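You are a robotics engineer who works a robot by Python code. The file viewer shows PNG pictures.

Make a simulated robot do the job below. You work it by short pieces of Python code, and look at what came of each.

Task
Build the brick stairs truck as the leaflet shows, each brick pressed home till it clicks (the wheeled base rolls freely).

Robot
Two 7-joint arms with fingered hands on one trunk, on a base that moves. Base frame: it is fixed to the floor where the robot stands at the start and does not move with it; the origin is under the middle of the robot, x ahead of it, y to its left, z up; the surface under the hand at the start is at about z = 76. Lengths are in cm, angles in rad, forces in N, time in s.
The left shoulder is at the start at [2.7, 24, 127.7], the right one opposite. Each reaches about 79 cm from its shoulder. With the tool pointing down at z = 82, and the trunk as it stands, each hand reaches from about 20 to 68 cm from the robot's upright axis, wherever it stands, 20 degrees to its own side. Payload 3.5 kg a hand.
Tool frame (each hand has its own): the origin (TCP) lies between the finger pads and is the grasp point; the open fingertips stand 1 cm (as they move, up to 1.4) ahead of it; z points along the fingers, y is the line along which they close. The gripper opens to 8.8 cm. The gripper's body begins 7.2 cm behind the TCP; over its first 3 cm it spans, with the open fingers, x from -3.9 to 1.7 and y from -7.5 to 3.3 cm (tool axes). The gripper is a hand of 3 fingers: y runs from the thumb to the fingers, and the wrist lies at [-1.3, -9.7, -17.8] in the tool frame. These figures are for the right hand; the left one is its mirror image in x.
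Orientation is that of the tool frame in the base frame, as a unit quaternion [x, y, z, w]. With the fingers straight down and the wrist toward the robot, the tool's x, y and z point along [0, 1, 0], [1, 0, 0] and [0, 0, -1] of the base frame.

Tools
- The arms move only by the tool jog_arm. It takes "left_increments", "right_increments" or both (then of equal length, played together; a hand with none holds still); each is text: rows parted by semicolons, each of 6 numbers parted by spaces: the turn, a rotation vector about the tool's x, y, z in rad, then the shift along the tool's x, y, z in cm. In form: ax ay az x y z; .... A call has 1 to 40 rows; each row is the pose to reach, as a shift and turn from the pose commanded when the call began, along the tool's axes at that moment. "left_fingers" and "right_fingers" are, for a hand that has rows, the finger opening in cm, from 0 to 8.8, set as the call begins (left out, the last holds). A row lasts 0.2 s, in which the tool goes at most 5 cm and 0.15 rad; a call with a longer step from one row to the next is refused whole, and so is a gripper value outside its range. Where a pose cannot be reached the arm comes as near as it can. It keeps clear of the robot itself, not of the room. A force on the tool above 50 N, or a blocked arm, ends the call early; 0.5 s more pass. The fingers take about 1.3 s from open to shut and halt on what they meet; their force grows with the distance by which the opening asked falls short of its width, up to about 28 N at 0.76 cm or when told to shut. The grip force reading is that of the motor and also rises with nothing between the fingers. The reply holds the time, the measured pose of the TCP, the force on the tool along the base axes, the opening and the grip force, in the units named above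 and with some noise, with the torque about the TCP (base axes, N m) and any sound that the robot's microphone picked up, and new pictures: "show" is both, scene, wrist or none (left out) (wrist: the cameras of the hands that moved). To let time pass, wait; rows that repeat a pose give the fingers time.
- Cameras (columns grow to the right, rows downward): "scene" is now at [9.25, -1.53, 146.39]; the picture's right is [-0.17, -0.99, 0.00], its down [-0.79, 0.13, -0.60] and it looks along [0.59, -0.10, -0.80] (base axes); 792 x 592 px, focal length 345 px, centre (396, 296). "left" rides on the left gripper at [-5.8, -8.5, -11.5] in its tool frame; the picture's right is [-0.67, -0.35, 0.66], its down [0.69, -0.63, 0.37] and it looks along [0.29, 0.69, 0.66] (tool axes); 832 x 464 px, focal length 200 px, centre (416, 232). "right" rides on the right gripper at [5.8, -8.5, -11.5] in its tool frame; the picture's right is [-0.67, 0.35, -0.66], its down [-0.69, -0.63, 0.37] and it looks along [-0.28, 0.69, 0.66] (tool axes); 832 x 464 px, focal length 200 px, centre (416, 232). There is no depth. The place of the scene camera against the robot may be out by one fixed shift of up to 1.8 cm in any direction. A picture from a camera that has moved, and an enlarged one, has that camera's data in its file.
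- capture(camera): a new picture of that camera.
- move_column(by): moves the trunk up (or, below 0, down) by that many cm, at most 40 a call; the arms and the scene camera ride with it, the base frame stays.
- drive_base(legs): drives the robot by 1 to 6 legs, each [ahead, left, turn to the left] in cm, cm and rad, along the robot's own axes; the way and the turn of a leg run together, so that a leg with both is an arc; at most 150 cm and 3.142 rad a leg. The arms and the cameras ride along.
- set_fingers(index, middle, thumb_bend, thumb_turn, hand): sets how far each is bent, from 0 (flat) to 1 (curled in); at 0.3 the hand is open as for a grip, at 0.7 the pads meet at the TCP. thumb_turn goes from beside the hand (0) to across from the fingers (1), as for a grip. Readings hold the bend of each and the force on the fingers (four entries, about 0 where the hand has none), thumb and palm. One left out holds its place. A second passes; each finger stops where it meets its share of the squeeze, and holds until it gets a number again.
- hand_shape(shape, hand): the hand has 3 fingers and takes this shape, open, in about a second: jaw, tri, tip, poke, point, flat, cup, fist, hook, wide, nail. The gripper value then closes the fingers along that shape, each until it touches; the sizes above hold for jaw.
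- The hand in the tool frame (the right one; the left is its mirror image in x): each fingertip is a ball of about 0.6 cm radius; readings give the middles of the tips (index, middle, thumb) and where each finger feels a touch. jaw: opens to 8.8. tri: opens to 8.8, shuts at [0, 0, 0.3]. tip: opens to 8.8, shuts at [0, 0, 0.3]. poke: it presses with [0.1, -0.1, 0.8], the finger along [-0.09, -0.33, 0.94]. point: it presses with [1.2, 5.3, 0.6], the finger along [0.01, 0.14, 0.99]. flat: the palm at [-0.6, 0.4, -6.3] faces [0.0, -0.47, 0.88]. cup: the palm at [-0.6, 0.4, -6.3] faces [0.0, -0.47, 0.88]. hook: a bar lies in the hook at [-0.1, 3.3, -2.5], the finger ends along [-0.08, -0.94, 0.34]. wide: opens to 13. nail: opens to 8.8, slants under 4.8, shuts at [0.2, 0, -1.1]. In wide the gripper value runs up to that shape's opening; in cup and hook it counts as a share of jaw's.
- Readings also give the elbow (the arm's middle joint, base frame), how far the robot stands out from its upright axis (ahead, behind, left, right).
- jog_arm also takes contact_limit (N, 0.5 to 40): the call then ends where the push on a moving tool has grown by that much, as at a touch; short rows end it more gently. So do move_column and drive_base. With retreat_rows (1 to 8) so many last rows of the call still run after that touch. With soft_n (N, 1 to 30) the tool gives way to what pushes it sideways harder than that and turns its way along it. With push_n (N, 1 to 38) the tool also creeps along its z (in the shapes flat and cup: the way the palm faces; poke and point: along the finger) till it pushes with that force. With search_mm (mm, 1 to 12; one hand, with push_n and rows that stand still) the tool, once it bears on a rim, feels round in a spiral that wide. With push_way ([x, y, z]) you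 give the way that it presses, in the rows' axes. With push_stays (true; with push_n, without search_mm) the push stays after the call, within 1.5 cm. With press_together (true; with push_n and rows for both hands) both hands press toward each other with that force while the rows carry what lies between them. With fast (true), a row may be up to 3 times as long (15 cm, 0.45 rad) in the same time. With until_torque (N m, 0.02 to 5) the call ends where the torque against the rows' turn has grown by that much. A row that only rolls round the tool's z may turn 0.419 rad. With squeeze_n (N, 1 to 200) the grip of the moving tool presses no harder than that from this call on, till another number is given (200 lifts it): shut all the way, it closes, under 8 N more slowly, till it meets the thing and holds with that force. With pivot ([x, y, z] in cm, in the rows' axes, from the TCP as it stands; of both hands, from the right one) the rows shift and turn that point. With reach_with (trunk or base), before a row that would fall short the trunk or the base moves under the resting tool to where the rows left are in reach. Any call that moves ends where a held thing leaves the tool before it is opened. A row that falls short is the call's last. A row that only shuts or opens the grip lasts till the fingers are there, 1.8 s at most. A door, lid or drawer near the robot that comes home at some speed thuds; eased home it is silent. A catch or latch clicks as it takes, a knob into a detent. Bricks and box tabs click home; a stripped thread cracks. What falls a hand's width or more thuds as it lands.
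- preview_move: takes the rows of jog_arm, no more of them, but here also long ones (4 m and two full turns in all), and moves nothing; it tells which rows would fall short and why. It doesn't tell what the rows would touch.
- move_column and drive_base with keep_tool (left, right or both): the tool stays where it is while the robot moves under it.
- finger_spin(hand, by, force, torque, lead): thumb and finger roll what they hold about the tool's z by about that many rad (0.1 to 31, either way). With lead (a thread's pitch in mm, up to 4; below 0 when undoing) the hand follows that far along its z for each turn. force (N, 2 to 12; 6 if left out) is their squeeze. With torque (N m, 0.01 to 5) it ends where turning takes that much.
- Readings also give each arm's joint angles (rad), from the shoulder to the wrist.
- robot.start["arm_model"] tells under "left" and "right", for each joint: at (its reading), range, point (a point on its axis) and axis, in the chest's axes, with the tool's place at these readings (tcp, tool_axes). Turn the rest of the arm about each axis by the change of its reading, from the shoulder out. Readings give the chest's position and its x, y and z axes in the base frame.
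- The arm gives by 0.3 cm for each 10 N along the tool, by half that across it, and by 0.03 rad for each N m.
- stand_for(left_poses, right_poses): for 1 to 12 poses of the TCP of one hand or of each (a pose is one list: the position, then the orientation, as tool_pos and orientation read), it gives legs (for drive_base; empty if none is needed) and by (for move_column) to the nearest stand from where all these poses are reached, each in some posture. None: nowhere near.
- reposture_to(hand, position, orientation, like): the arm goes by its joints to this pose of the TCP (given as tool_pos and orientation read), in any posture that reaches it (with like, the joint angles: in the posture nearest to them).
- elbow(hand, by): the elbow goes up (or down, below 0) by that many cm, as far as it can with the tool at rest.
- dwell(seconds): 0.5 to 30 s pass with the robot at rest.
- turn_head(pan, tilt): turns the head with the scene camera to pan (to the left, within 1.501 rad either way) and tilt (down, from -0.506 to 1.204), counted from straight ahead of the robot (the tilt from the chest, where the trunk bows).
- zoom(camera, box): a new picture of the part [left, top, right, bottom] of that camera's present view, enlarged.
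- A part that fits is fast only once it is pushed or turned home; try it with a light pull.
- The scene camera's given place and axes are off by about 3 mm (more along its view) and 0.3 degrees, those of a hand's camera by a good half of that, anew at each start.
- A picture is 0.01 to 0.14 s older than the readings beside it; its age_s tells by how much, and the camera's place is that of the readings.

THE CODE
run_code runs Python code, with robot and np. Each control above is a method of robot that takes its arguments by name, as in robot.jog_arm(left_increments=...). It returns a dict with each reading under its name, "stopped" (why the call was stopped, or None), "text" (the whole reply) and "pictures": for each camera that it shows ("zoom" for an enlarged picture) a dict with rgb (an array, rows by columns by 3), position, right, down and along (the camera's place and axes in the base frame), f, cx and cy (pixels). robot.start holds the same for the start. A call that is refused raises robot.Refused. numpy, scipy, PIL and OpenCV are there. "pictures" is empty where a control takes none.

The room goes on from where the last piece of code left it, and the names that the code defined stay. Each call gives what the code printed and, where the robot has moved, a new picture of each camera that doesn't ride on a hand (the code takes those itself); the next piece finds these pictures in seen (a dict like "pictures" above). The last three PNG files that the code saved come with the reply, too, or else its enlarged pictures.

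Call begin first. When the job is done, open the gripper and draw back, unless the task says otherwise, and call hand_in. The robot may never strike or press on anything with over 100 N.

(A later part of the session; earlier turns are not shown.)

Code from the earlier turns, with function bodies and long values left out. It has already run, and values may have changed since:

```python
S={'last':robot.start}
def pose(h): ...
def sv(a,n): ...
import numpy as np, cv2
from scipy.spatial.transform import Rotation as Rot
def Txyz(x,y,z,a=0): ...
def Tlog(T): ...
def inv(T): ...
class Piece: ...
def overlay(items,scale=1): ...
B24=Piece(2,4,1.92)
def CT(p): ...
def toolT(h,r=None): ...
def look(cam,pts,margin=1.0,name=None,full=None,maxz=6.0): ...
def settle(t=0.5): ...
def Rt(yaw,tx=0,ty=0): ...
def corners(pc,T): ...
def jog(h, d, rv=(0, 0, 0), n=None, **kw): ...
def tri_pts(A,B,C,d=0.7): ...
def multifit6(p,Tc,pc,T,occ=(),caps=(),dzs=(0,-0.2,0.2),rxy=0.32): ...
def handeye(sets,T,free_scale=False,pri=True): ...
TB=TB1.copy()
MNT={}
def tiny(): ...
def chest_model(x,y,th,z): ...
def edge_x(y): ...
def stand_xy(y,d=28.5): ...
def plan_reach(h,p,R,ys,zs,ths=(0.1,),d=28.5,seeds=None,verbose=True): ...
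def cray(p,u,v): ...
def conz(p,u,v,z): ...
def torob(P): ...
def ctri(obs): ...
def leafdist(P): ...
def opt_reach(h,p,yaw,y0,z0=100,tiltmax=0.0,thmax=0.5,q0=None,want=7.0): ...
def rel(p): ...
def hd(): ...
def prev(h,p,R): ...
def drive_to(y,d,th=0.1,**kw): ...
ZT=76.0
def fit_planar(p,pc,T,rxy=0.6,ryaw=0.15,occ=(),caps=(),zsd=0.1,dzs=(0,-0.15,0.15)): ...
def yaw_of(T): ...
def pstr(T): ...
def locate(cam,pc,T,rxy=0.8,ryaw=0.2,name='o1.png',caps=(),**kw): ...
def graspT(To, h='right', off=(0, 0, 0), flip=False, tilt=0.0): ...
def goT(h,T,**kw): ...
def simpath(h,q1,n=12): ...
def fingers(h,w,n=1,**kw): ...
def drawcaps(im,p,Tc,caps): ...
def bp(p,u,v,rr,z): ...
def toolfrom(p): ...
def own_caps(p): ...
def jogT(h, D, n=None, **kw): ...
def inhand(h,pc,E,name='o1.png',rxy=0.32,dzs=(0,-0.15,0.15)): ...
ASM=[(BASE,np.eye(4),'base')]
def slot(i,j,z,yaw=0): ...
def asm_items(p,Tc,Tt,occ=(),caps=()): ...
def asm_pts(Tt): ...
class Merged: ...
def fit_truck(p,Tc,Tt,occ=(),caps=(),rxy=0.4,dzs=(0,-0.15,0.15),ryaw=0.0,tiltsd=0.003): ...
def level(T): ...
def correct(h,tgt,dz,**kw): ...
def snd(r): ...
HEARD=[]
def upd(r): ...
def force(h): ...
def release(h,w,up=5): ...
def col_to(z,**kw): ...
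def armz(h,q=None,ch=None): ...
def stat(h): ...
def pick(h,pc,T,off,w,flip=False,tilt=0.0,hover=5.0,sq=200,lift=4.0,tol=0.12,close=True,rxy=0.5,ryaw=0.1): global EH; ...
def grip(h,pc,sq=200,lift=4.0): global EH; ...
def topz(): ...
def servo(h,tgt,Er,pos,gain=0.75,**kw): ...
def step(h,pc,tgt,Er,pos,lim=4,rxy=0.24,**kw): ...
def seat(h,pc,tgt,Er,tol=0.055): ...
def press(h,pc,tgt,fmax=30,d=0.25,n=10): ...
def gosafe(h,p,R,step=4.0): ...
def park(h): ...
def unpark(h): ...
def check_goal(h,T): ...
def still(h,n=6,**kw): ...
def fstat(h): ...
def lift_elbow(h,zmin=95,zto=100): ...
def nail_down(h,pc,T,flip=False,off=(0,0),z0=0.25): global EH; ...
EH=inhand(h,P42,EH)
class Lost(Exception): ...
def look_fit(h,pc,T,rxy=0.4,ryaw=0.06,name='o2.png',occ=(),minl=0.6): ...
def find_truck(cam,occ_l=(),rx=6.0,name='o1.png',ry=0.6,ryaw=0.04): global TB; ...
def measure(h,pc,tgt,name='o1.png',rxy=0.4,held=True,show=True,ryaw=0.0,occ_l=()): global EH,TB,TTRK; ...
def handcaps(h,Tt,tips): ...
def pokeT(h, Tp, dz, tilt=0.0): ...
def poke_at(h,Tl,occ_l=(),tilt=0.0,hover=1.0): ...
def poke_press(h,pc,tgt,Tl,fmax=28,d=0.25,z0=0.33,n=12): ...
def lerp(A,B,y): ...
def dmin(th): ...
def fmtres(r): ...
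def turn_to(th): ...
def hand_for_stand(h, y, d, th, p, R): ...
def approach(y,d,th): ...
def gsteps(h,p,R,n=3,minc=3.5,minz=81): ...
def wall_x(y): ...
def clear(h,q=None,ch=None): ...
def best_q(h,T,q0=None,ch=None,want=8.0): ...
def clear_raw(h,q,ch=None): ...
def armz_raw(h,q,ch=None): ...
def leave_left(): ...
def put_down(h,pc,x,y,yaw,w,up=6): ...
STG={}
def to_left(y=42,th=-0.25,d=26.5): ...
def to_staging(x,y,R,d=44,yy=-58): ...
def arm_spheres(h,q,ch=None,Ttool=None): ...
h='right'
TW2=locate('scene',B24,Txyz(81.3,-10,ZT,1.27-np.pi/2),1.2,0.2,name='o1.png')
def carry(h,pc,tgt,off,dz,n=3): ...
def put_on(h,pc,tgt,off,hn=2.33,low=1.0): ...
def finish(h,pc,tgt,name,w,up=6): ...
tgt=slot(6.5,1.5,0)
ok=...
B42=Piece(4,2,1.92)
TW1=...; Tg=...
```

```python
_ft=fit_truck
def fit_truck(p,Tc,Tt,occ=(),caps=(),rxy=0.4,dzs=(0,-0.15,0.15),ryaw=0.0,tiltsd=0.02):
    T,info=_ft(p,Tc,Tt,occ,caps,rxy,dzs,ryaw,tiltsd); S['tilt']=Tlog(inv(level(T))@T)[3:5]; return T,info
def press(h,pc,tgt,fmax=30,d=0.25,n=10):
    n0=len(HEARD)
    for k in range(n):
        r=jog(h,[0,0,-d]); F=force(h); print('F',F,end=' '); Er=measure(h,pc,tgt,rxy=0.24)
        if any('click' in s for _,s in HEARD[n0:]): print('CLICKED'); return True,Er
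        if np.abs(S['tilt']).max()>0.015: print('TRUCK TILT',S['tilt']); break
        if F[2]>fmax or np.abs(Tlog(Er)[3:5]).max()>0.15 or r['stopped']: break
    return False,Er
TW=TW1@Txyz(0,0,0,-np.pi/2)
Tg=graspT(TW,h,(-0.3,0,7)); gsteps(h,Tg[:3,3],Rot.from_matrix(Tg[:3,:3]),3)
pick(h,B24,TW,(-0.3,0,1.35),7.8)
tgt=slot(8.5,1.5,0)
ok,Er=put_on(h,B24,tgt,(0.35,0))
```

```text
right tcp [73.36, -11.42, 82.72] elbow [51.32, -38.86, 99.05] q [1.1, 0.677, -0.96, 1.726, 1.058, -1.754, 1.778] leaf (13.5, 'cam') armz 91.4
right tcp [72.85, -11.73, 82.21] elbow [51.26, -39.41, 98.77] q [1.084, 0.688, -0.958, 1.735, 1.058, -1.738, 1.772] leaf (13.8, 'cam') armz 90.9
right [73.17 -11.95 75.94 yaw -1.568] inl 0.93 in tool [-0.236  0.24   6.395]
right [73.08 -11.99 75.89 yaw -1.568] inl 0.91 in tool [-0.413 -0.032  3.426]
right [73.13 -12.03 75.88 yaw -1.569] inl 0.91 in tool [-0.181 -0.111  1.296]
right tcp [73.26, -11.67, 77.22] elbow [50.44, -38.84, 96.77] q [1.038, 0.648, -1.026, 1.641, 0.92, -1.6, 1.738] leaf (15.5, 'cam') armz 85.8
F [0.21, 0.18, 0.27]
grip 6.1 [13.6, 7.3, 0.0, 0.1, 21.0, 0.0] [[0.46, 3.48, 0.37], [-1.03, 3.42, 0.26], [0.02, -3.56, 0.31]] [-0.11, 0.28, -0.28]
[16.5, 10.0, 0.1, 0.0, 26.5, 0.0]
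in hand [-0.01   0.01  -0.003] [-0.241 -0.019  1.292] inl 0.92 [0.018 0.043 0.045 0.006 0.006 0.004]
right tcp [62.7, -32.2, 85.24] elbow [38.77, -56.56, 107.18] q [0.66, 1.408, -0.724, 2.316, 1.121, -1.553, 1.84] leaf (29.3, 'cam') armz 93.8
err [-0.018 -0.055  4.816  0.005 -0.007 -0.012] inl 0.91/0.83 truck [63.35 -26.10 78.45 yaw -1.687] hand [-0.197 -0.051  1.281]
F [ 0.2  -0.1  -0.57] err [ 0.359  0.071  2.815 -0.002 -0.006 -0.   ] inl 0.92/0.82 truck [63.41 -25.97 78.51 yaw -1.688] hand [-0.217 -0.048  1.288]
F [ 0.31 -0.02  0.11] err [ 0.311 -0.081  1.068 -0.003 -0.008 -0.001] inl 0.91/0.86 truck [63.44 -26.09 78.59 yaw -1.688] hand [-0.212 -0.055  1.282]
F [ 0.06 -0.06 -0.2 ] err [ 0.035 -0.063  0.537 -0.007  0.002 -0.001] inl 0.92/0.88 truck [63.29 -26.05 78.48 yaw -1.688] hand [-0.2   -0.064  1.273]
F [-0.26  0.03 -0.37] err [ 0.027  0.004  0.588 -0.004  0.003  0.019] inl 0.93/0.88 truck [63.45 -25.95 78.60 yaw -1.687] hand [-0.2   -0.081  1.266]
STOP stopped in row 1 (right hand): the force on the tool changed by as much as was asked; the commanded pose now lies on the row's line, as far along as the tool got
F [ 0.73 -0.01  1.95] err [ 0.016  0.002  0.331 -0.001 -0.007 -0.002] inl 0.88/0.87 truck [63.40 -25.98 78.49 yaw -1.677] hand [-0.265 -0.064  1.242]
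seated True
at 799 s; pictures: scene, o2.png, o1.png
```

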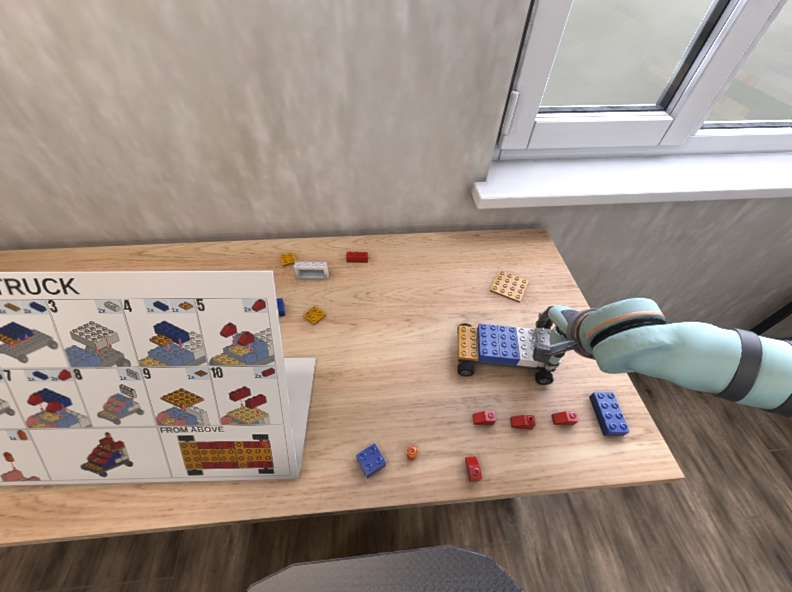

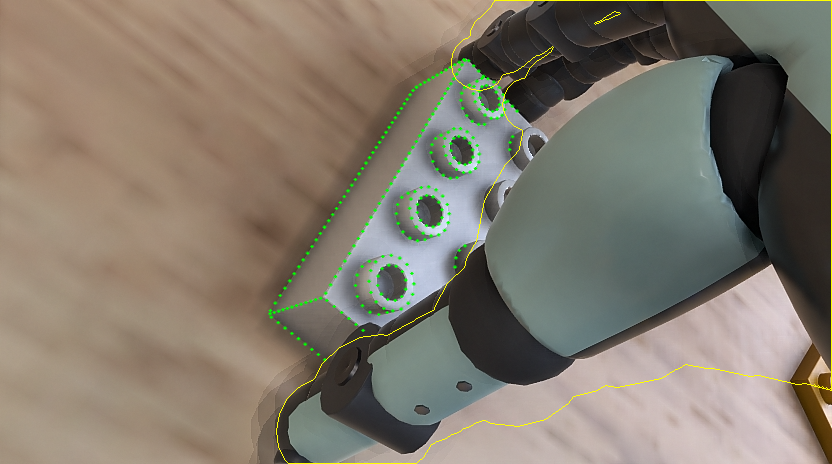

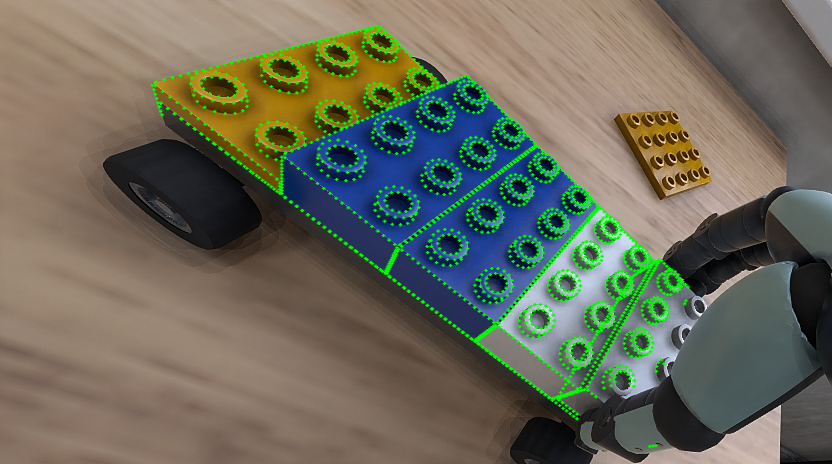

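```python
ok,Er=press(h,B24,tgt)
if ok: finish(h,B24,tgt,'white89',7.6)
```

```text
F [0.85 0.13 8.33] err [-0.04   0.     0.305 -0.001  0.014 -0.004] inl 0.91/0.88 truck [63.30 -25.99 78.48 yaw -1.681] hand [-0.19  -0.071  1.211]
F [ 0.88 -0.05 12.3 ] err [-0.006  0.004  0.299 -0.    -0.002 -0.002] inl 0.93/0.87 truck [63.37 -25.99 78.57 yaw -1.682] hand [-0.223 -0.067  1.164]
F [ 1.02 -0.19 15.84] err [-0.038  0.006  0.269  0.001  0.009 -0.003] inl 0.91/0.87 truck [63.23 -26.05 78.51 yaw -1.682] hand [-0.194 -0.072  1.148]
F [ 1.1   0.   20.34] err [ 0.011  0.006  0.254  0.003 -0.025 -0.002] inl 0.93/0.86 truck [63.40 -25.93 78.47 yaw -1.692] hand [-0.228 -0.069  1.088]
F [ 3.21 -0.77 20.78] err [-0.137 -0.144  0.149 -0.012  0.008 -0.007] inl 0.94/0.87 truck [63.34 -25.88 78.50 yaw -1.692] hand [-0.084 -0.201  0.964]
   >> 804.8 heard: click
F [ 1.4  -0.53 23.58] err [ 0.044  0.053 -0.056  0.005 -0.005  0.002] inl 0.95/0.87 truck [63.36 -25.98 78.52 yaw -1.691] hand [-0.252  0.016  1.095]
CLICKED
released [ 1.58 -0.17  8.12] 7.54 [-0.52, 0.1, -0.06] [0.0, 0.1, 0.0, 0.1, 0.0, 0.0]
truck [63.42 -26.08 78.33 yaw -1.687] inl 0.84 [ 0.003 -0.002  0.   ]
at 811 s; pictures: scene, o1.png
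```

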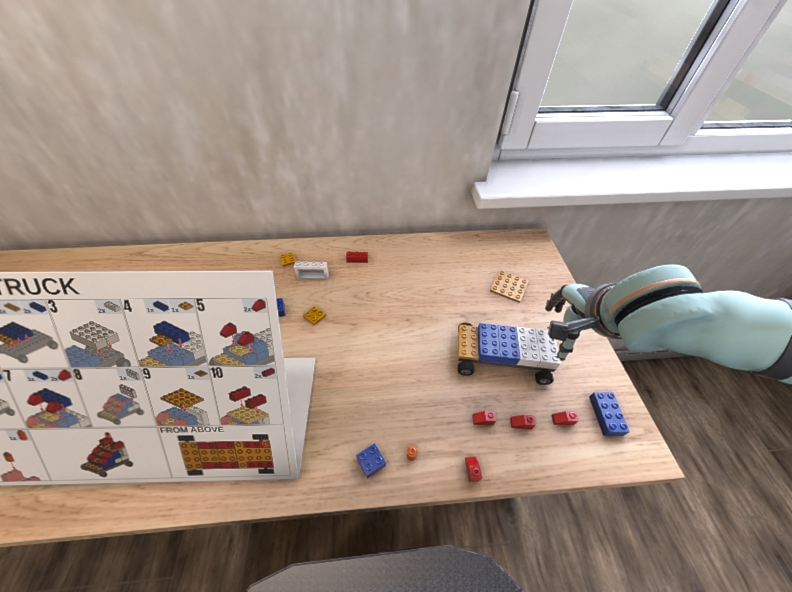

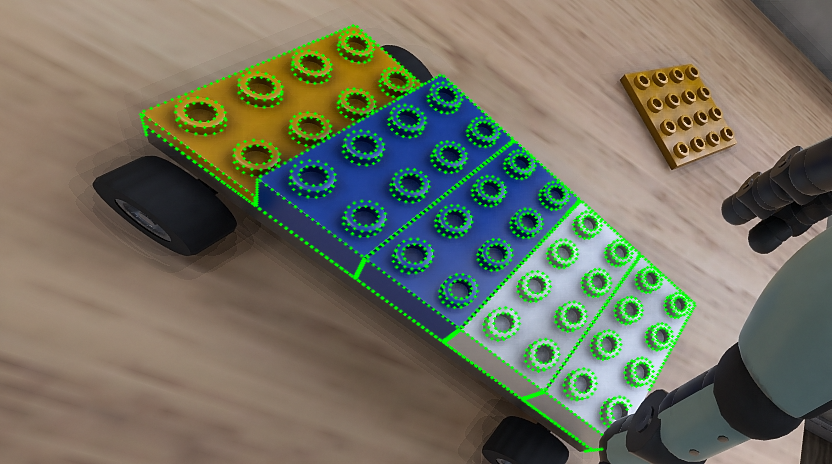

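```python
P22=Piece(2,2,0.64); B22=Piece(2,2,1.92); R13=Piece(3,1,1.92); WIN=Piece(1,4,3.84); P44=Piece(4,4,0.64); RND=Piece(1,1,1.92,'round')
gsteps(h,[72,-12,90],Rt(0.7),3); settle()
TYa=locate(h,P22,Txyz(71.6,8.5,ZT,0.85-np.pi/2),0.9,0.25,name=None)
TYb=locate(h,P22,Txyz(86.6,16.8,ZT,0.42-np.pi/2),1.1,0.25,name=None)
TB72=locate(h,B24,Txyz(72.2,17.6,ZT,1.86-np.pi/2),0.9,0.2,name=None)
TB22b=locate(h,B22,Txyz(79.6,24.3,ZT,1.42-np.pi/2),0.9,0.25,name=None)
TRa=locate(h,R13,Txyz(69.4,24,ZT,0.0),0.9,0.2,name=None)
TRb=locate(h,R13,Txyz(87,1.2,ZT,-np.pi/2),1.0,0.2,name=None)
TWN=locate(h,WIN,Txyz(81.9,10.3,ZT,0.0),1.0,0.2,name='o2.png')
its=[(P22,TYa),(P22,TYb),(B24,TB72),(B22,TB22b),(R13,TRa),(R13,TRb),(WIN,TWN)]
p=look(h,np.concatenate([corners(q,T) for q,T in its]),0.5); sv(overlay([(p,CT(p),q,T,[],[]) for q,T in its],1.4),'o1.png')
print(best_q(h,graspT(TYa,h,(0,0,-0.3)))[1])
```

```text
right tcp [71.94, -11.75, 89.9] elbow [51.06, -44.05, 103.22] q [1.138, 0.871, -0.831, 1.806, 1.405, -1.408, 0.883] leaf (17.4, 'cam') armz 97.2
right [71.90 8.36 75.93 yaw -0.679] inl 0.96 s 0.60
right [87.26 16.65 75.85 yaw -1.161] inl 0.70 s 0.51
right [72.56 17.53 75.88 yaw 0.283] inl 0.94 s 0.64
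right [80.00 24.33 75.94 yaw -0.219] inl 0.88 s 0.62
right [69.61 23.90 75.90 yaw 0.033] inl 0.90 s 0.67
right [87.53 1.31 75.87 yaw -1.570] inl 0.81 s 0.65
right [82.18 10.28 75.92 yaw 0.005] inl 0.92 s 0.59
err 0.11 (5.9, 'thumb') armz 84.1 q [ 1.23  0.21 -1.07  1.05  1.11 -1.    0.55] el [ 52. -24.  98.]
at 816 s; pictures: scene, o2.png, o1.png
```

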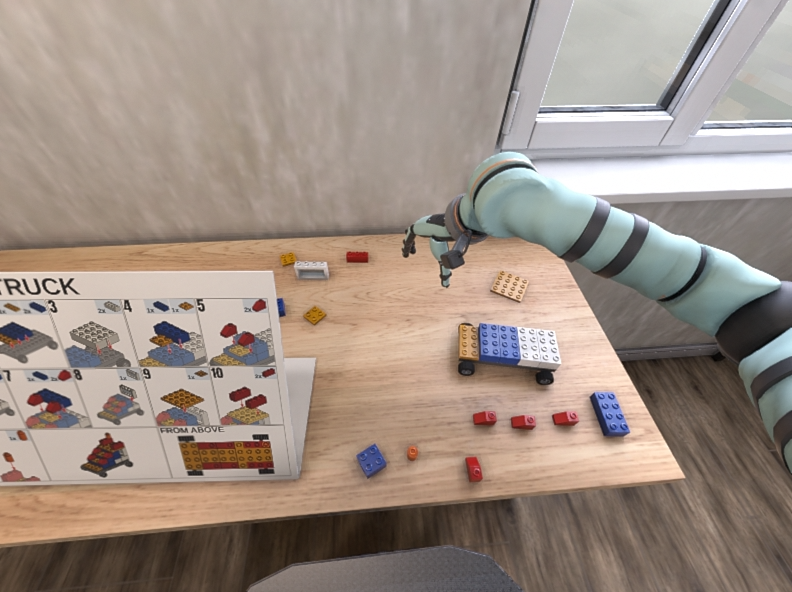

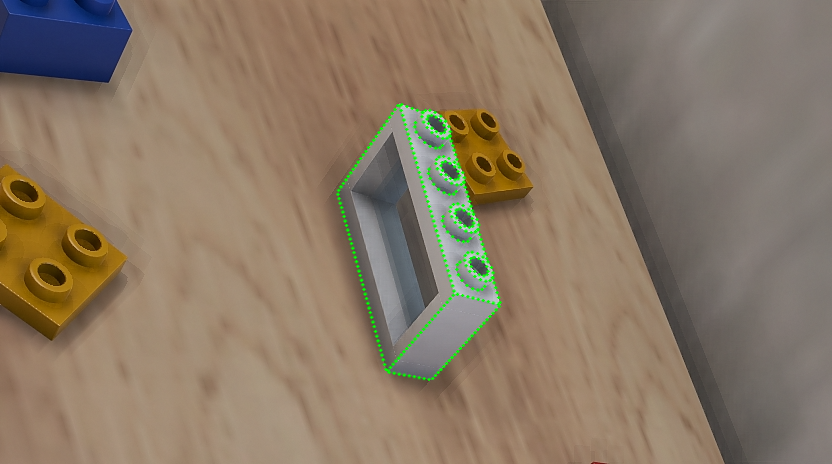

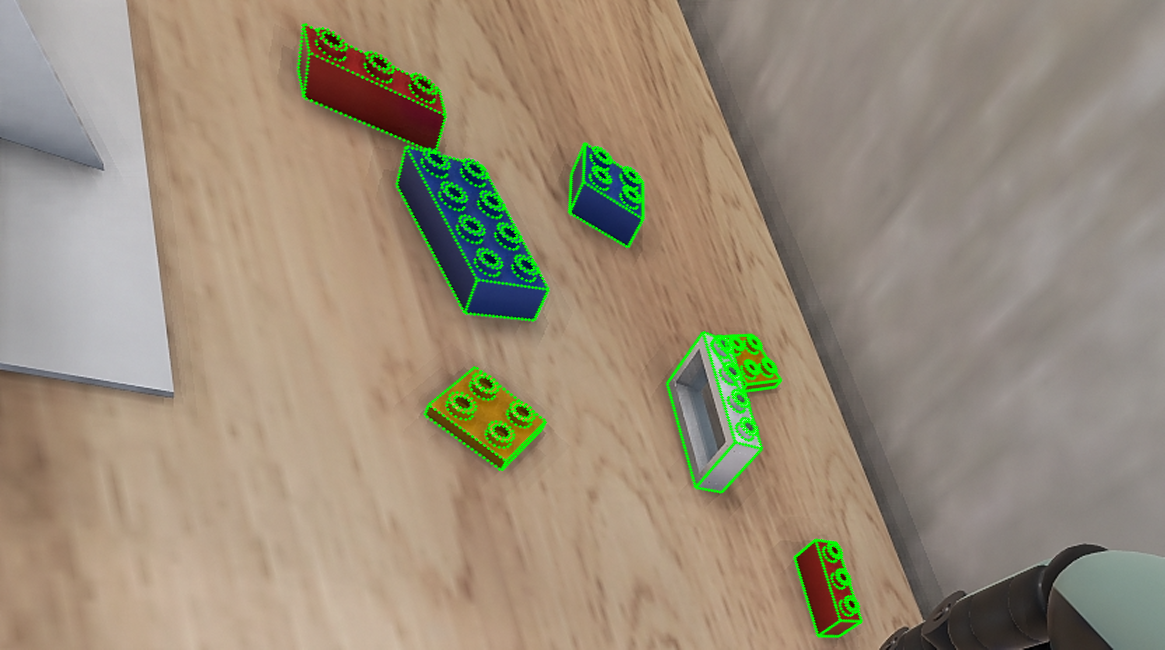

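```python
r=upd(robot.hand_shape(shape='nail',hand=h)); fingers(h,4.3,squeeze_n=5)
Tg=graspT(TYa,h,(0,0,5)); gsteps(h,Tg[:3,3],Rot.from_matrix(Tg[:3,:3]),4)
def nail_grip(h,pc,sq=5):
    global EH
    r=still(h,6,push_n=3); fstat(h)
    r=still(h,6,w=0,squeeze_n=sq,push_n=3); fstat(h)
    r=jog(h,[0,0,0.8],n=1); r=jog(h,[0,0,1.6],n=2); fstat(h); EH=inhand(h,pc,EH)
if check_goal(h,graspT(TYa,h,(0,0,-0.3))):
    TYa=nail_down(h,P22,TYa); nail_grip(h,P22)
```

```text
right tcp [71.96, 8.49, 80.75] elbow [52.96, -25.25, 99.17] q [1.269, 0.255, -0.997, 1.178, 1.161, -1.164, 0.639] leaf (6.7, 'cam') armz 89.3
goal: ik err 0.00 (6.3, 'thumb') armz 84.0 [ 1.21  0.2  -1.03  1.06  1.09 -1.01  0.54] every row is in reach
right [71.75 8.47 75.94 yaw -0.676] inl 0.98 in tool [ 0.249 -0.124  4.845]
right [71.72 8.42 76.00 yaw -0.678] inl 0.96 in tool [-0.196 -0.132  2.104]
right [71.62 8.54 75.84 yaw -0.678] inl 0.96 in tool [ 0.027 -0.093  0.203]
right tcp [71.73, 8.52, 76.05] elbow [51.73, -24.5, 97.49] q [1.213, 0.206, -1.026, 1.08, 1.087, -1.044, 0.56] leaf (6.3, 'thumb') armz 84.6
[71.8, 8.42, 75.65] w 4.34 F [0.69, 0.08, 3.55] ff [2.6, 0.0, 0.1, 0.1, 0.5, 0.0] tips [[0.02, 2.64, -1.03], [-0.77, -0.3, -3.91], [0.03, -2.82, -1.25]] touch [[0.27, 2.5, -0.41], None, [-0.12, -2.35, -0.42]]
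right [71.70 8.51 75.87 yaw -0.679] inl 0.95 in tool [-0.003 -0.027 -0.32 ]
[-0.003 -0.027 -0.32  -0.     0.003  0.003]
[71.78, 8.43, 75.69] w 4.33 F [-0.22, -0.96, 3.46] ff [3.7, 0.0, 0.0, 0.1, 0.0, 0.0] tips [[0.02, 2.64, -1.03], [-0.77, -0.3, -3.91], [0.03, -2.82, -1.25]] touch [[0.32, 2.48, -0.4], None, None]
[71.84, 8.39, 75.62] w 2.7 F [-0.23, -1.42, 3.11] ff [7.8, 0.1, 0.1, 0.0, 7.0, 0.0] tips [[0.22, 1.95, -1.03], [-0.74, -0.19, -4.81], [0.2, -2.14, -1.13]] touch [[0.16, 1.45, -0.94], None, [-0.04, -1.67, -0.89]]
[71.68, 8.33, 77.77] w 2.67 F [0.24, -0.49, 0.02] ff [4.7, 0.1, 0.0, 0.0, 4.7, 0.0] tips [[0.22, 1.95, -1.03], [-0.74, -0.19, -4.81], [0.21, -2.08, -1.14]] touch [[0.16, 1.47, -0.81], None, [-0.15, -1.65, -0.56]]
in hand [-0.087 -0.083 -0.005] [ 0.081 -0.011 -0.199] inl 0.96 [0.03  0.064 0.071 0.014 0.015 0.008]
at 834 s; pictures: scene, o2.png, o1.png
```

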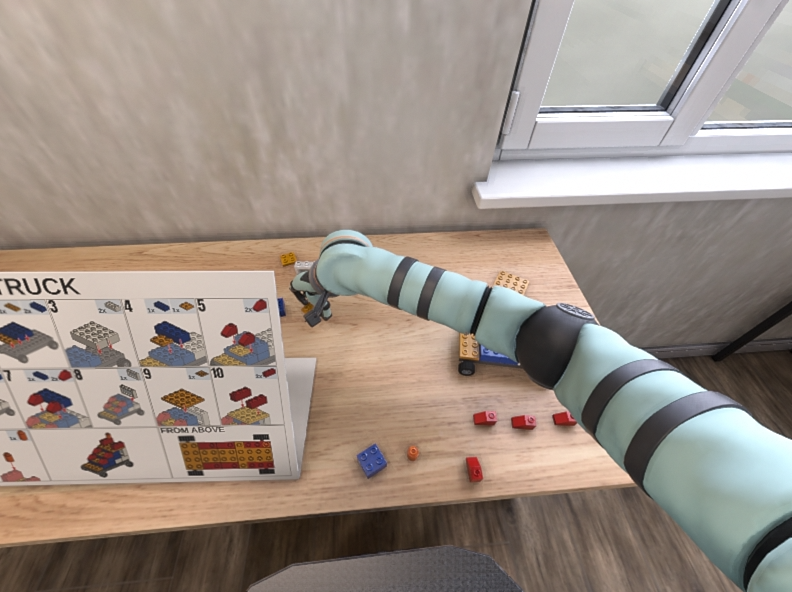

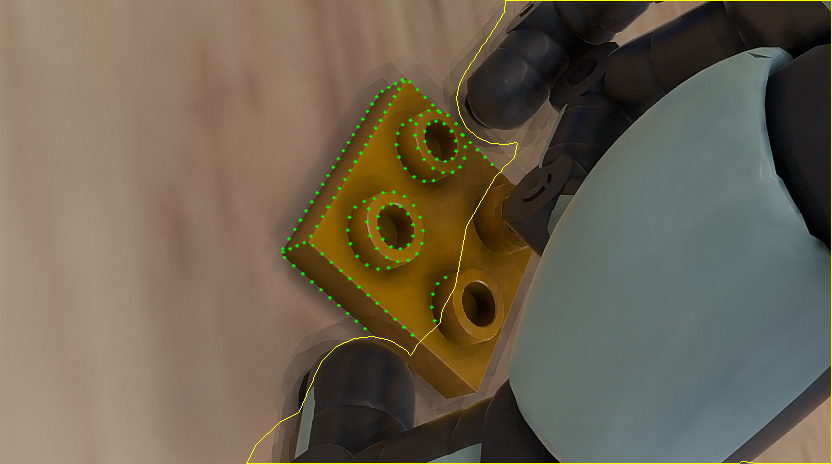

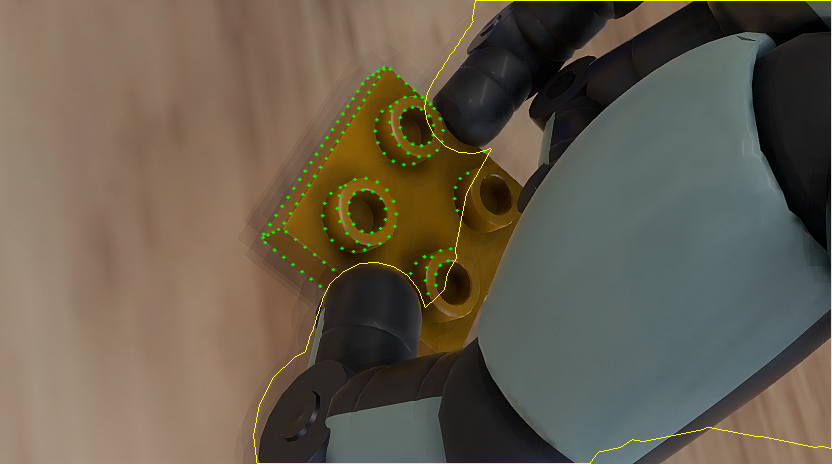

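```python
jog(h,[0,0,4]); gsteps(h,[72,-8,86],pose(h)[1],2)
tgt=slot(2.5,1.5,1.92)
Er=carry(h,P22,tgt,(0,0),2.5)
Er,F=step(h,P22,tgt,Er,(0,0,1.0),lim=2)
for k in range(5):
    Er,F=step(h,P22,tgt,Er,(0,0,0.58),lim=2)
    if np.abs(Er[:2,3]).max()<0.055 or F[2]>1: break
for k in range(2):
    if F[2]>1: break
    Er,F=step(h,P22,tgt,Er,(0,0,min(0.3,Er[2,3]-0.12)),lim=1.5)
fstat(h);
```

```text
right tcp [72.0, -7.94, 85.96] elbow [51.96, -40.68, 100.53] q [1.108, 0.738, -0.852, 1.669, 1.389, -1.293, 0.592] leaf (16.3, 'cam') armz 94.4
right tcp [63.82, -23.25, 83.84] elbow [44.06, -51.29, 101.13] q [0.806, 1.096, -0.792, 2.21, 1.218, -1.772, 1.965] leaf (21.6, 'cam') armz 92.8
err [ 0.33   0.054  3.004  0.04  -0.1    0.042] inl 0.96/0.81 truck [63.55 -26.00 78.54 yaw -1.689] hand [-0.006 -0.017 -0.184]
F [ 0.33  0.28 -0.32] err [-0.002  0.079  0.938 -0.003  0.021 -0.034] inl 0.93/0.82 truck [63.46 -26.05 78.45 yaw -1.689] hand [ 0.025  0.032 -0.16 ]
F [-0.39  0.39 -0.16] err [ 0.002  0.039  0.487 -0.003  0.003 -0.003] inl 0.92/0.82 truck [63.51 -26.11 78.54 yaw -1.691] hand [ 0.028  0.029 -0.166]
F [-0.37 -0.09  0.35] err [ 0.012  0.027  0.316  0.02  -0.003  0.008] inl 0.93/0.82 truck [63.31 -26.09 78.52 yaw -1.690] hand [-0.03   0.028 -0.153]
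STOP stopped in row 1 (right hand): the force on the tool changed by as much as was asked; the commanded pose now lies on the row's line, as far along as the tool got
F [-0.5   0.25 -0.24] err [0.018 0.035 0.294 0.042 0.007 0.006] inl 0.94/0.82 truck [63.30 -26.06 78.52 yaw -1.688] hand [-0.026  0.045 -0.172]
[63.61, -22.64, 81.23] w 2.59 F [-0.01, -0.17, -0.15] ff [5.6, 0.0, 0.0, 0.0, 5.1, 0.1] tips [[0.06, 1.75, -1.09], [-0.74, -0.19, -4.81], [0.12, -2.12, -1.13]] touch [[0.13, 1.51, -0.79], None, [-0.23, -1.61, -0.54]]
at 847 s; pictures: scene, o1.png
```

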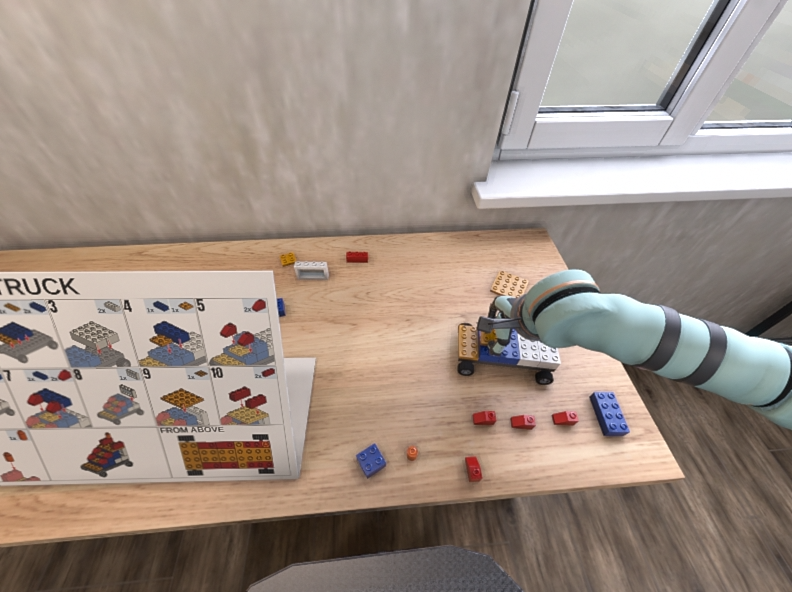

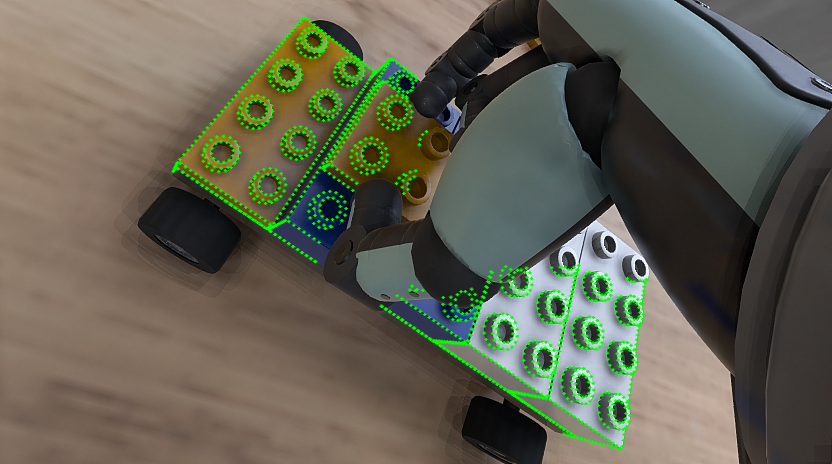

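```python
def piece_on(h,pc,tgt,z0=0.33,rxy=0.4,name='o2.png',dzs=(0,-0.15,0.15)):
    Tp=tgt@Txyz(0,0,z0); measure(h,None,None,held=False,occ_l=[(pc,Tp)],name=None)
    p=look(h,corners(pc,TB@Tp),0.8); caps=handcaps(h,np.eye(4),p['tips'][h]); oc=[(q,TTRK@t) for q,t,_ in ASM]
    E,info=multifit6(p,MNT[h],pc,TTRK@Tp,oc,caps,dzs=dzs,rxy=rxy); e=Tlog(inv(TTRK@tgt)@E); print('piece',e,'inl %.2f'%info['inl'])
    if name: sv(overlay([(p,MNT[h],pc,E,oc,caps)]),name)
    return e,info['inl']
def let_go(h,w,up=4.5):
    fingers(h,w); r=settle(); print(r[h+'_mean force'],r[h+'_finger forces']); jog(h,[0,0,1.5],contact_limit=3); jog(h,[0,0,up-1.5]); settle()
def poke_home(h,pc,tgt,name,at=(0,0),fmax=20):
    upd(robot.hand_shape(shape='poke',hand=h)); settle()
    Tl=tgt@Txyz(at[0],at[1],pc.h+0.33); poke_at(h,Tl,[(pc,tgt@Txyz(0,0,0.33))]); ok=poke_press(h,pc,tgt,Tl,fmax=fmax)
    jog(h,[0,0,1.2],n=3); jog(h,[0,0,4]); settle()
    if ok: ASM.append((pc,tgt,name)); measure(h,None,None,held=False)
    return ok
let_go(h,3.8)
e,inl=piece_on(h,P22,tgt)
if inl>0.7 and np.abs(e[:2]).max()<0.1 and e[2]<0.4: ok=poke_home(h,P22,tgt,'y22a')
```

```text
[-0.86, -0.14, 1.94] [3.2, 0.0, 0.0, 0.1, 0.0, 0.0]
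truck [63.38 -26.16 78.51 yaw -1.686] inl 0.79 [ 0.002 -0.003  0.   ]
piece [0.006 0.008 0.326 0.034 0.004 0.003] inl 0.95
poke off [0.134 0.054 1.938]
poke off [-0.014  0.122  0.495]
poke off [ 0.052  0.048 -0.038]
F [0.22 0.08 0.07] piece [ 0.024  0.018  0.239 -0.064 -0.061  0.003] inl 0.93 tip [-0.039  0.072  0.654] truck [63.32 -26.07 78.51 yaw -1.687] tilt [ 0.003 -0.002]
F [ 0.5  -0.17  4.  ] piece [ 0.024  0.017  0.242 -0.064 -0.059  0.004] inl 0.91 tip [-0.084  0.048  0.604] truck [63.35 -26.04 78.41 yaw -1.687] tilt [ 0.003 -0.001]
F [ 2.26 -0.04  6.27] piece [ 0.024  0.017  0.236 -0.063 -0.058  0.004] inl 0.93 tip [-0.052  0.02   0.61 ] truck [63.31 -26.15 78.47 yaw -1.687] tilt [ 0.002 -0.001]
F [ 2.06 -0.02 11.4 ] piece [ 0.029  0.012  0.167 -0.03  -0.1    0.004] inl 0.94 tip [-0.104 -0.011  0.479] truck [63.30 -26.10 78.55 yaw -1.688] tilt [ 0.003 -0.002]
F [ 0.43  0.14 13.38] piece [ 0.04   0.036 -0.023  0.    -0.023  0.004] inl 0.92 tip [-0.066 -0.073  0.343] truck [63.36 -26.08 78.51 yaw -1.686] tilt [ 0.004 -0.001]
   >> 864.4 heard: click
F [-3.09  0.07 18.97] piece [ 0.047  0.048 -0.05   0.007 -0.013  0.004] inl 0.91 tip [-0.124  0.015  0.343] truck [63.31 -26.10 78.52 yaw -1.687] tilt [ 0.003 -0.002]
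CLICKED
Traceback (most recent call last):
  File "code105", line 18, in <module>
    if inl>0.7 and np.abs(e[:2]).max()<0.1 and e[2]<0.4: ok=poke_home(h,P22,tgt,'y22a')
                                                            ~~~~~~~~~^^^^^^^^^^^^^^^^^^
  File "code105", line 14, in poke_home
    if ok: ASM.append((pc,tgt,name)); measure(h,None,None,held=False)
                                      ~~~~~~~^^^^^^^^^^^^^^^^^^^^^^^^
  File "code74", line 32, in measure
    if it['inl']<0.5 or ih['inl']<0.55: raise Lost('fits %.2f %.2f'%(ih['inl'],it['inl']))
                                        ^^^^^^^^^^^^^^^^^^^^^^^^^^^^^^^^^^^^^^^^^^^^^^^^^^
Lost: fits 1.00 0.19
at 867 s; pictures: scene, o2.png, o1.png
```

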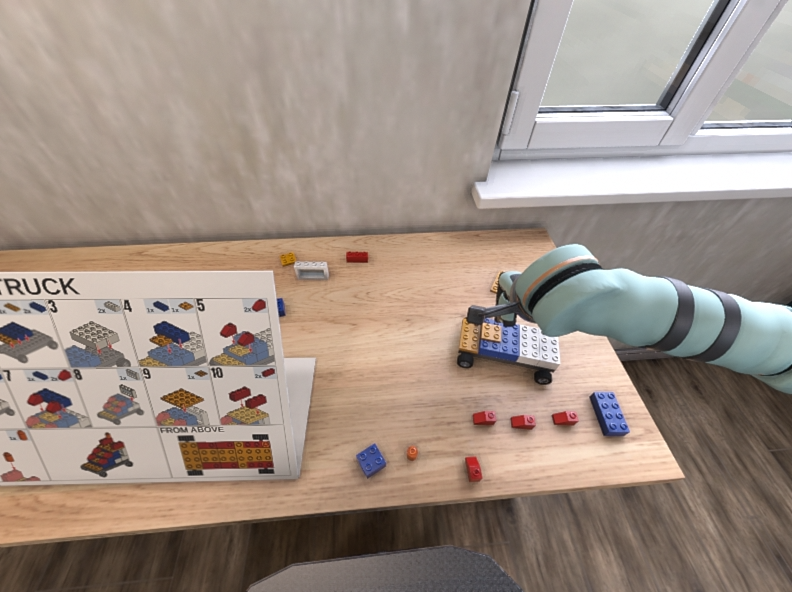

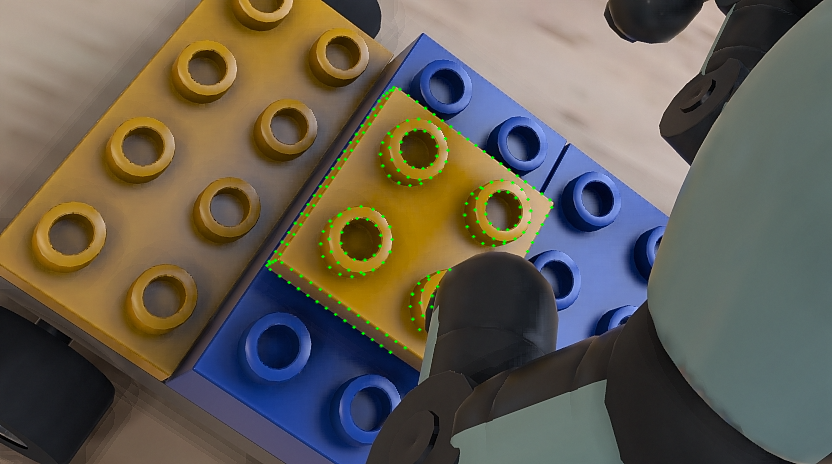

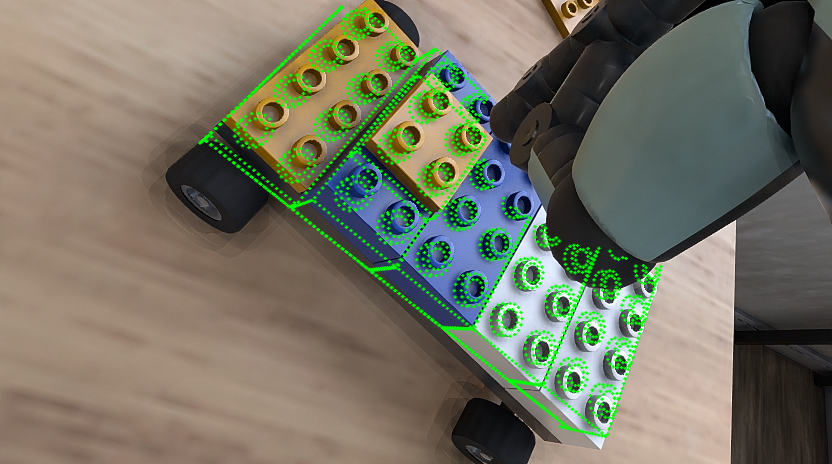

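```python
find_truck(h,rx=1.0,ry=0.96,ryaw=0.15)
def poke_home(h,pc,tgt,name,at=(0,0),fmax=20):
    upd(robot.hand_shape(shape='poke',hand=h)); settle()
    Tl=tgt@Txyz(at[0],at[1],pc.h+0.33); poke_at(h,Tl,[(pc,tgt@Txyz(0,0,0.33))]); ok=poke_press(h,pc,tgt,Tl,fmax=fmax,d=0.2)
    unload(h); jog(h,[0,0,0.6],n=2); jog(h,[0,0,4]); settle()
    if ok: ASM.append((pc,tgt,name))
    refind(h); return ok
def unload(h):
    for k in range(5):
        F=force(h)
        if F[2]<2.5: break
        lat=np.clip(F[:2]*0.015,-0.08,0.08)*(np.hypot(F[0],F[1])>1)
        jog(h,[lat[0],lat[1],max(0.12,F[2]*0.025)])
def refind(h,**kw):
    try: measure(h,None,None,held=False,**kw)
    except Lost: find_truck(h,rx=3.0,ry=0.96,ryaw=0.15)
def release(h,w,up=5):
    unload(h); r=fingers(h,w); r=settle(); print('released',r[h+'_width'],r[h+'_mean force'],r[h+'_finger forces'])
    r=jog(h,[0,0,1.5],contact_limit=4)
    if r['stopped']: raise Lost(r['stopped'])
    return jog(h,[0,0,up-1.5])
def finish(h,pc,tgt,name,w,up=6):
    release(h,w,up); ASM.append((pc,tgt,name)); settle(); refind(h)
jog(h,[0,0,3]); upd(robot.hand_shape(shape='jaw',hand=h))
print(best_q(h,graspT(STG['b'],h,(-0.1,0,1.35)))[1],prev(h,graspT(STG['b'],h,(-0.1,0,6))[:3,3],Rt(0)))
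```

```text
[0.53, 0.53, 0.31]
truck [64.08 -26.37 78.62 yaw -1.795] inl 0.80
err 0.01 (39.1, 'cam') armz 85.7 q [ 0.39  1.77 -1.07  2.38  0.33 -0.88  1.99] el [ 32. -59. 115.] every row is in reach
at 869 s; pictures: scene, o1.png
```

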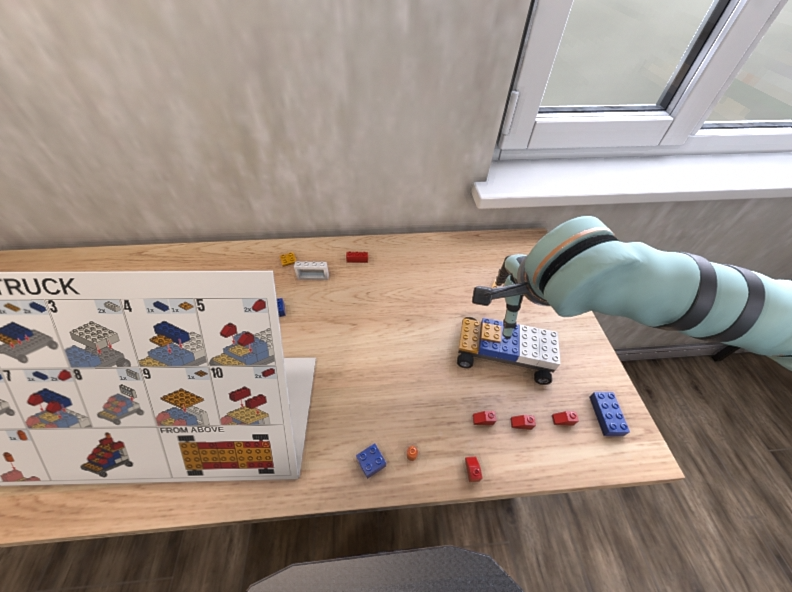

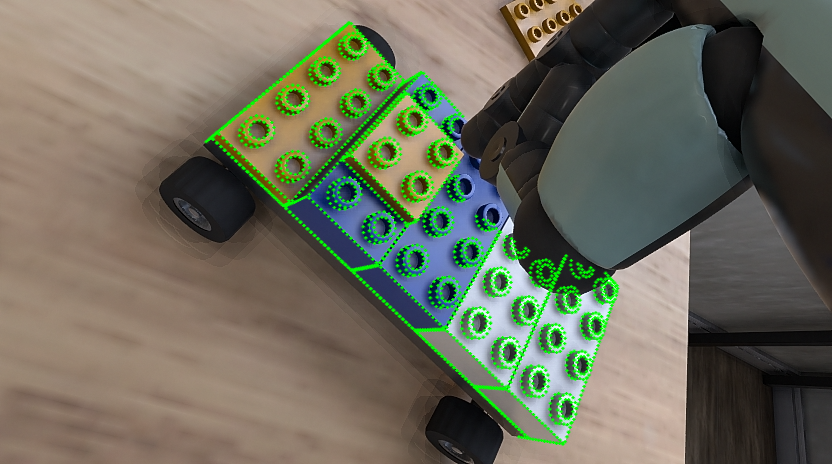

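```python
gsteps(h,[64,-30,90],Rt(0),1); drive_to(-12,33); lift_elbow(h,98,103)
def hover_to(h,T,off,flip=False,dz=7,n=3,**kw):
    Tg=graspT(T,h,np.array(off)+[0,0,dz],flip); gsteps(h,Tg[:3,3],Rot.from_matrix(Tg[:3,:3]),n,**kw); lift_elbow(h,97,102)
hover_to(h,STG['b'],(-0.1,0,1.35))
if check_goal(h,graspT(STG['b'],h,(-0.1,0,1.35))):
    pick(h,B24,STG['b'],(-0.1,0,1.35),7.8)
    tgt=slot(4.5,1.5,1.92)
    ok,Er=put_on(h,B24,tgt,(0.3,0),hn=1.05,low=0.62)
    if ok:
        ok,Er=press(h,B24,tgt)
        if ok: finish(h,B24,tgt,'blue45b',7.6)
```

```text
right tcp [63.87, -29.82, 89.72] elbow [40.24, -56.12, 107.21] q [0.73, 1.372, -0.607, 2.307, 1.297, -1.614, 1.693] leaf (28.2, 'cam') armz 98.3
at [7.16, -12.61, 0.102] edge 33.5 None
right tcp [52.89, -40.68, 84.33] elbow [26.28, -64.32, 109.68] q [0.382, 1.538, -0.539, 2.327, 1.019, -1.246, 1.606] leaf (39.6, 'cam') armz 92.8
goal: ik err 0.00 (39.1, 'cam') armz 85.7 [ 0.32  1.36 -0.63  2.2   0.79 -1.19  1.56] every row is in reach
right tcp [52.86, -40.78, 82.28] elbow [26.41, -64.03, 107.75] q [0.367, 1.485, -0.567, 2.299, 0.956, -1.251, 1.599] leaf (39.4, 'cam') armz 90.9
right [52.85 -40.82 75.95 yaw -1.574] inl 0.88 in tool [0.045 0.018 6.388]
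right [52.98 -40.74 76.04 yaw -1.572] inl 0.89 in tool [-0.153 -0.061  3.664]
right [52.78 -40.81 76.02 yaw -1.574] inl 0.93 in tool [-0.111 -0.086  1.289]
right tcp [53.07, -40.64, 77.18] elbow [25.68, -63.35, 103.53] q [0.318, 1.356, -0.625, 2.201, 0.796, -1.189, 1.553] leaf (39.0, 'cam') armz 85.8
F [-0.12, 0.62, -0.27]
grip 5.95 [16.8, 9.6, 0.0, 0.1, 26.4, 0.0] [[0.48, 3.39, 0.42], [-0.93, 3.44, 0.31], [-0.03, -3.61, 0.29]] [-0.11, -0.13, -0.07]
[17.0, 10.0, 0.1, 0.0, 27.0, 0.0]
in hand [-0.002 -0.025  0.022] [-0.133 -0.124  1.242] inl 0.90 [0.021 0.054 0.056 0.007 0.005 0.003]
right tcp [64.17, -26.71, 86.09] elbow [40.89, -51.29, 100.0] q [0.963, 0.906, -0.777, 1.927, 1.196, -1.906, 1.92] leaf (23.9, 'cam') armz 94.1
err [ 0.486  0.089  3.687 -0.008  0.026 -0.   ] inl 0.92/0.81 truck [64.03 -26.48 78.40 yaw -1.795] hand [-0.141 -0.082  1.319]
F [-0.17 -0.16 -0.18] err [ 0.361  0.14   1.253 -0.008  0.007 -0.006] inl 0.93/0.80 truck [64.11 -26.40 78.55 yaw -1.794] hand [-0.14  -0.094  1.307]
F [ 0.41 -0.46 -0.33] err [ 0.196  0.018  0.619 -0.001  0.008  0.017] inl 0.94/0.80 truck [64.04 -26.37 78.55 yaw -1.794] hand [-0.187 -0.085  1.305]
F [ 0.26 -0.05  0.37] err [ 0.075 -0.03   0.573  0.    -0.001  0.008] inl 0.94/0.80 truck [64.13 -26.45 78.52 yaw -1.795] hand [-0.186 -0.085  1.306]
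F [-0.11  0.05  0.13] err [-0.004  0.028  0.528  0.    -0.006 -0.005] inl 0.94/0.81 truck [64.24 -26.42 78.53 yaw -1.794] hand [-0.185 -0.089  1.303]
F [ 0.68 -0.32  1.33] err [ 0.024  0.019  0.339  0.001 -0.009 -0.   ] inl 0.90/0.81 truck [64.05 -26.39 78.54 yaw -1.803] hand [-0.185 -0.093  1.285]
F [ 1.1  -0.19  3.38] err [ 0.019  0.022  0.319 -0.    -0.006  0.   ] inl 0.93/0.80 truck [64.08 -26.33 78.45 yaw -1.800] hand [-0.188 -0.087  1.274]
seated True
F [ 3.03 -0.7   6.77] err [ 0.024  0.019  0.314  0.003 -0.009  0.   ] inl 0.82/0.80 truck [64.18 -26.45 78.47 yaw -1.801] hand [-0.193 -0.071  1.24 ]
F [ 1.27 -0.56 11.27] err [ 0.012  0.011  0.3    0.004 -0.01  -0.001] inl 0.90/0.80 truck [64.11 -26.46 78.52 yaw -1.801] hand [-0.188 -0.107  1.193]
F [ 1.4  -0.09 13.93] err [ 0.016  0.014  0.289  0.003 -0.012 -0.   ] inl 0.92/0.80 truck [64.14 -26.30 78.44 yaw -1.803] hand [-0.193 -0.122  1.166]
F [ 2.37 -0.45 19.14] err [ 0.019  0.019  0.257  0.007 -0.018  0.   ] inl 0.91/0.79 truck [64.10 -26.31 78.48 yaw -1.801] hand [-0.201 -0.098  1.131]
F [ 2.89 -0.84 18.57] err [-0.014 -0.057  0.075 -0.002 -0.011 -0.003] inl 0.90/0.80 truck [64.09 -26.37 78.47 yaw -1.803] hand [-0.162 -0.165  1.039]
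   >> 900.0 heard: click
F [ 3.42 -0.87 22.91] err [-0.061 -0.09   0.061 -0.01   0.014 -0.004] inl 0.89/0.80 truck [64.13 -26.34 78.48 yaw -1.802] hand [-0.109 -0.184  0.977]
CLICKED
released 7.59 [0.21, -0.07, -0.18] [0.0, 0.1, 0.0, 0.1, 0.1, 0.1]
truck [64.04 -26.50 78.54 yaw -1.801] inl 0.75 [ 0.001 -0.002  0.   ]
at 911 s; pictures: scene, o2.png, o1.png
```

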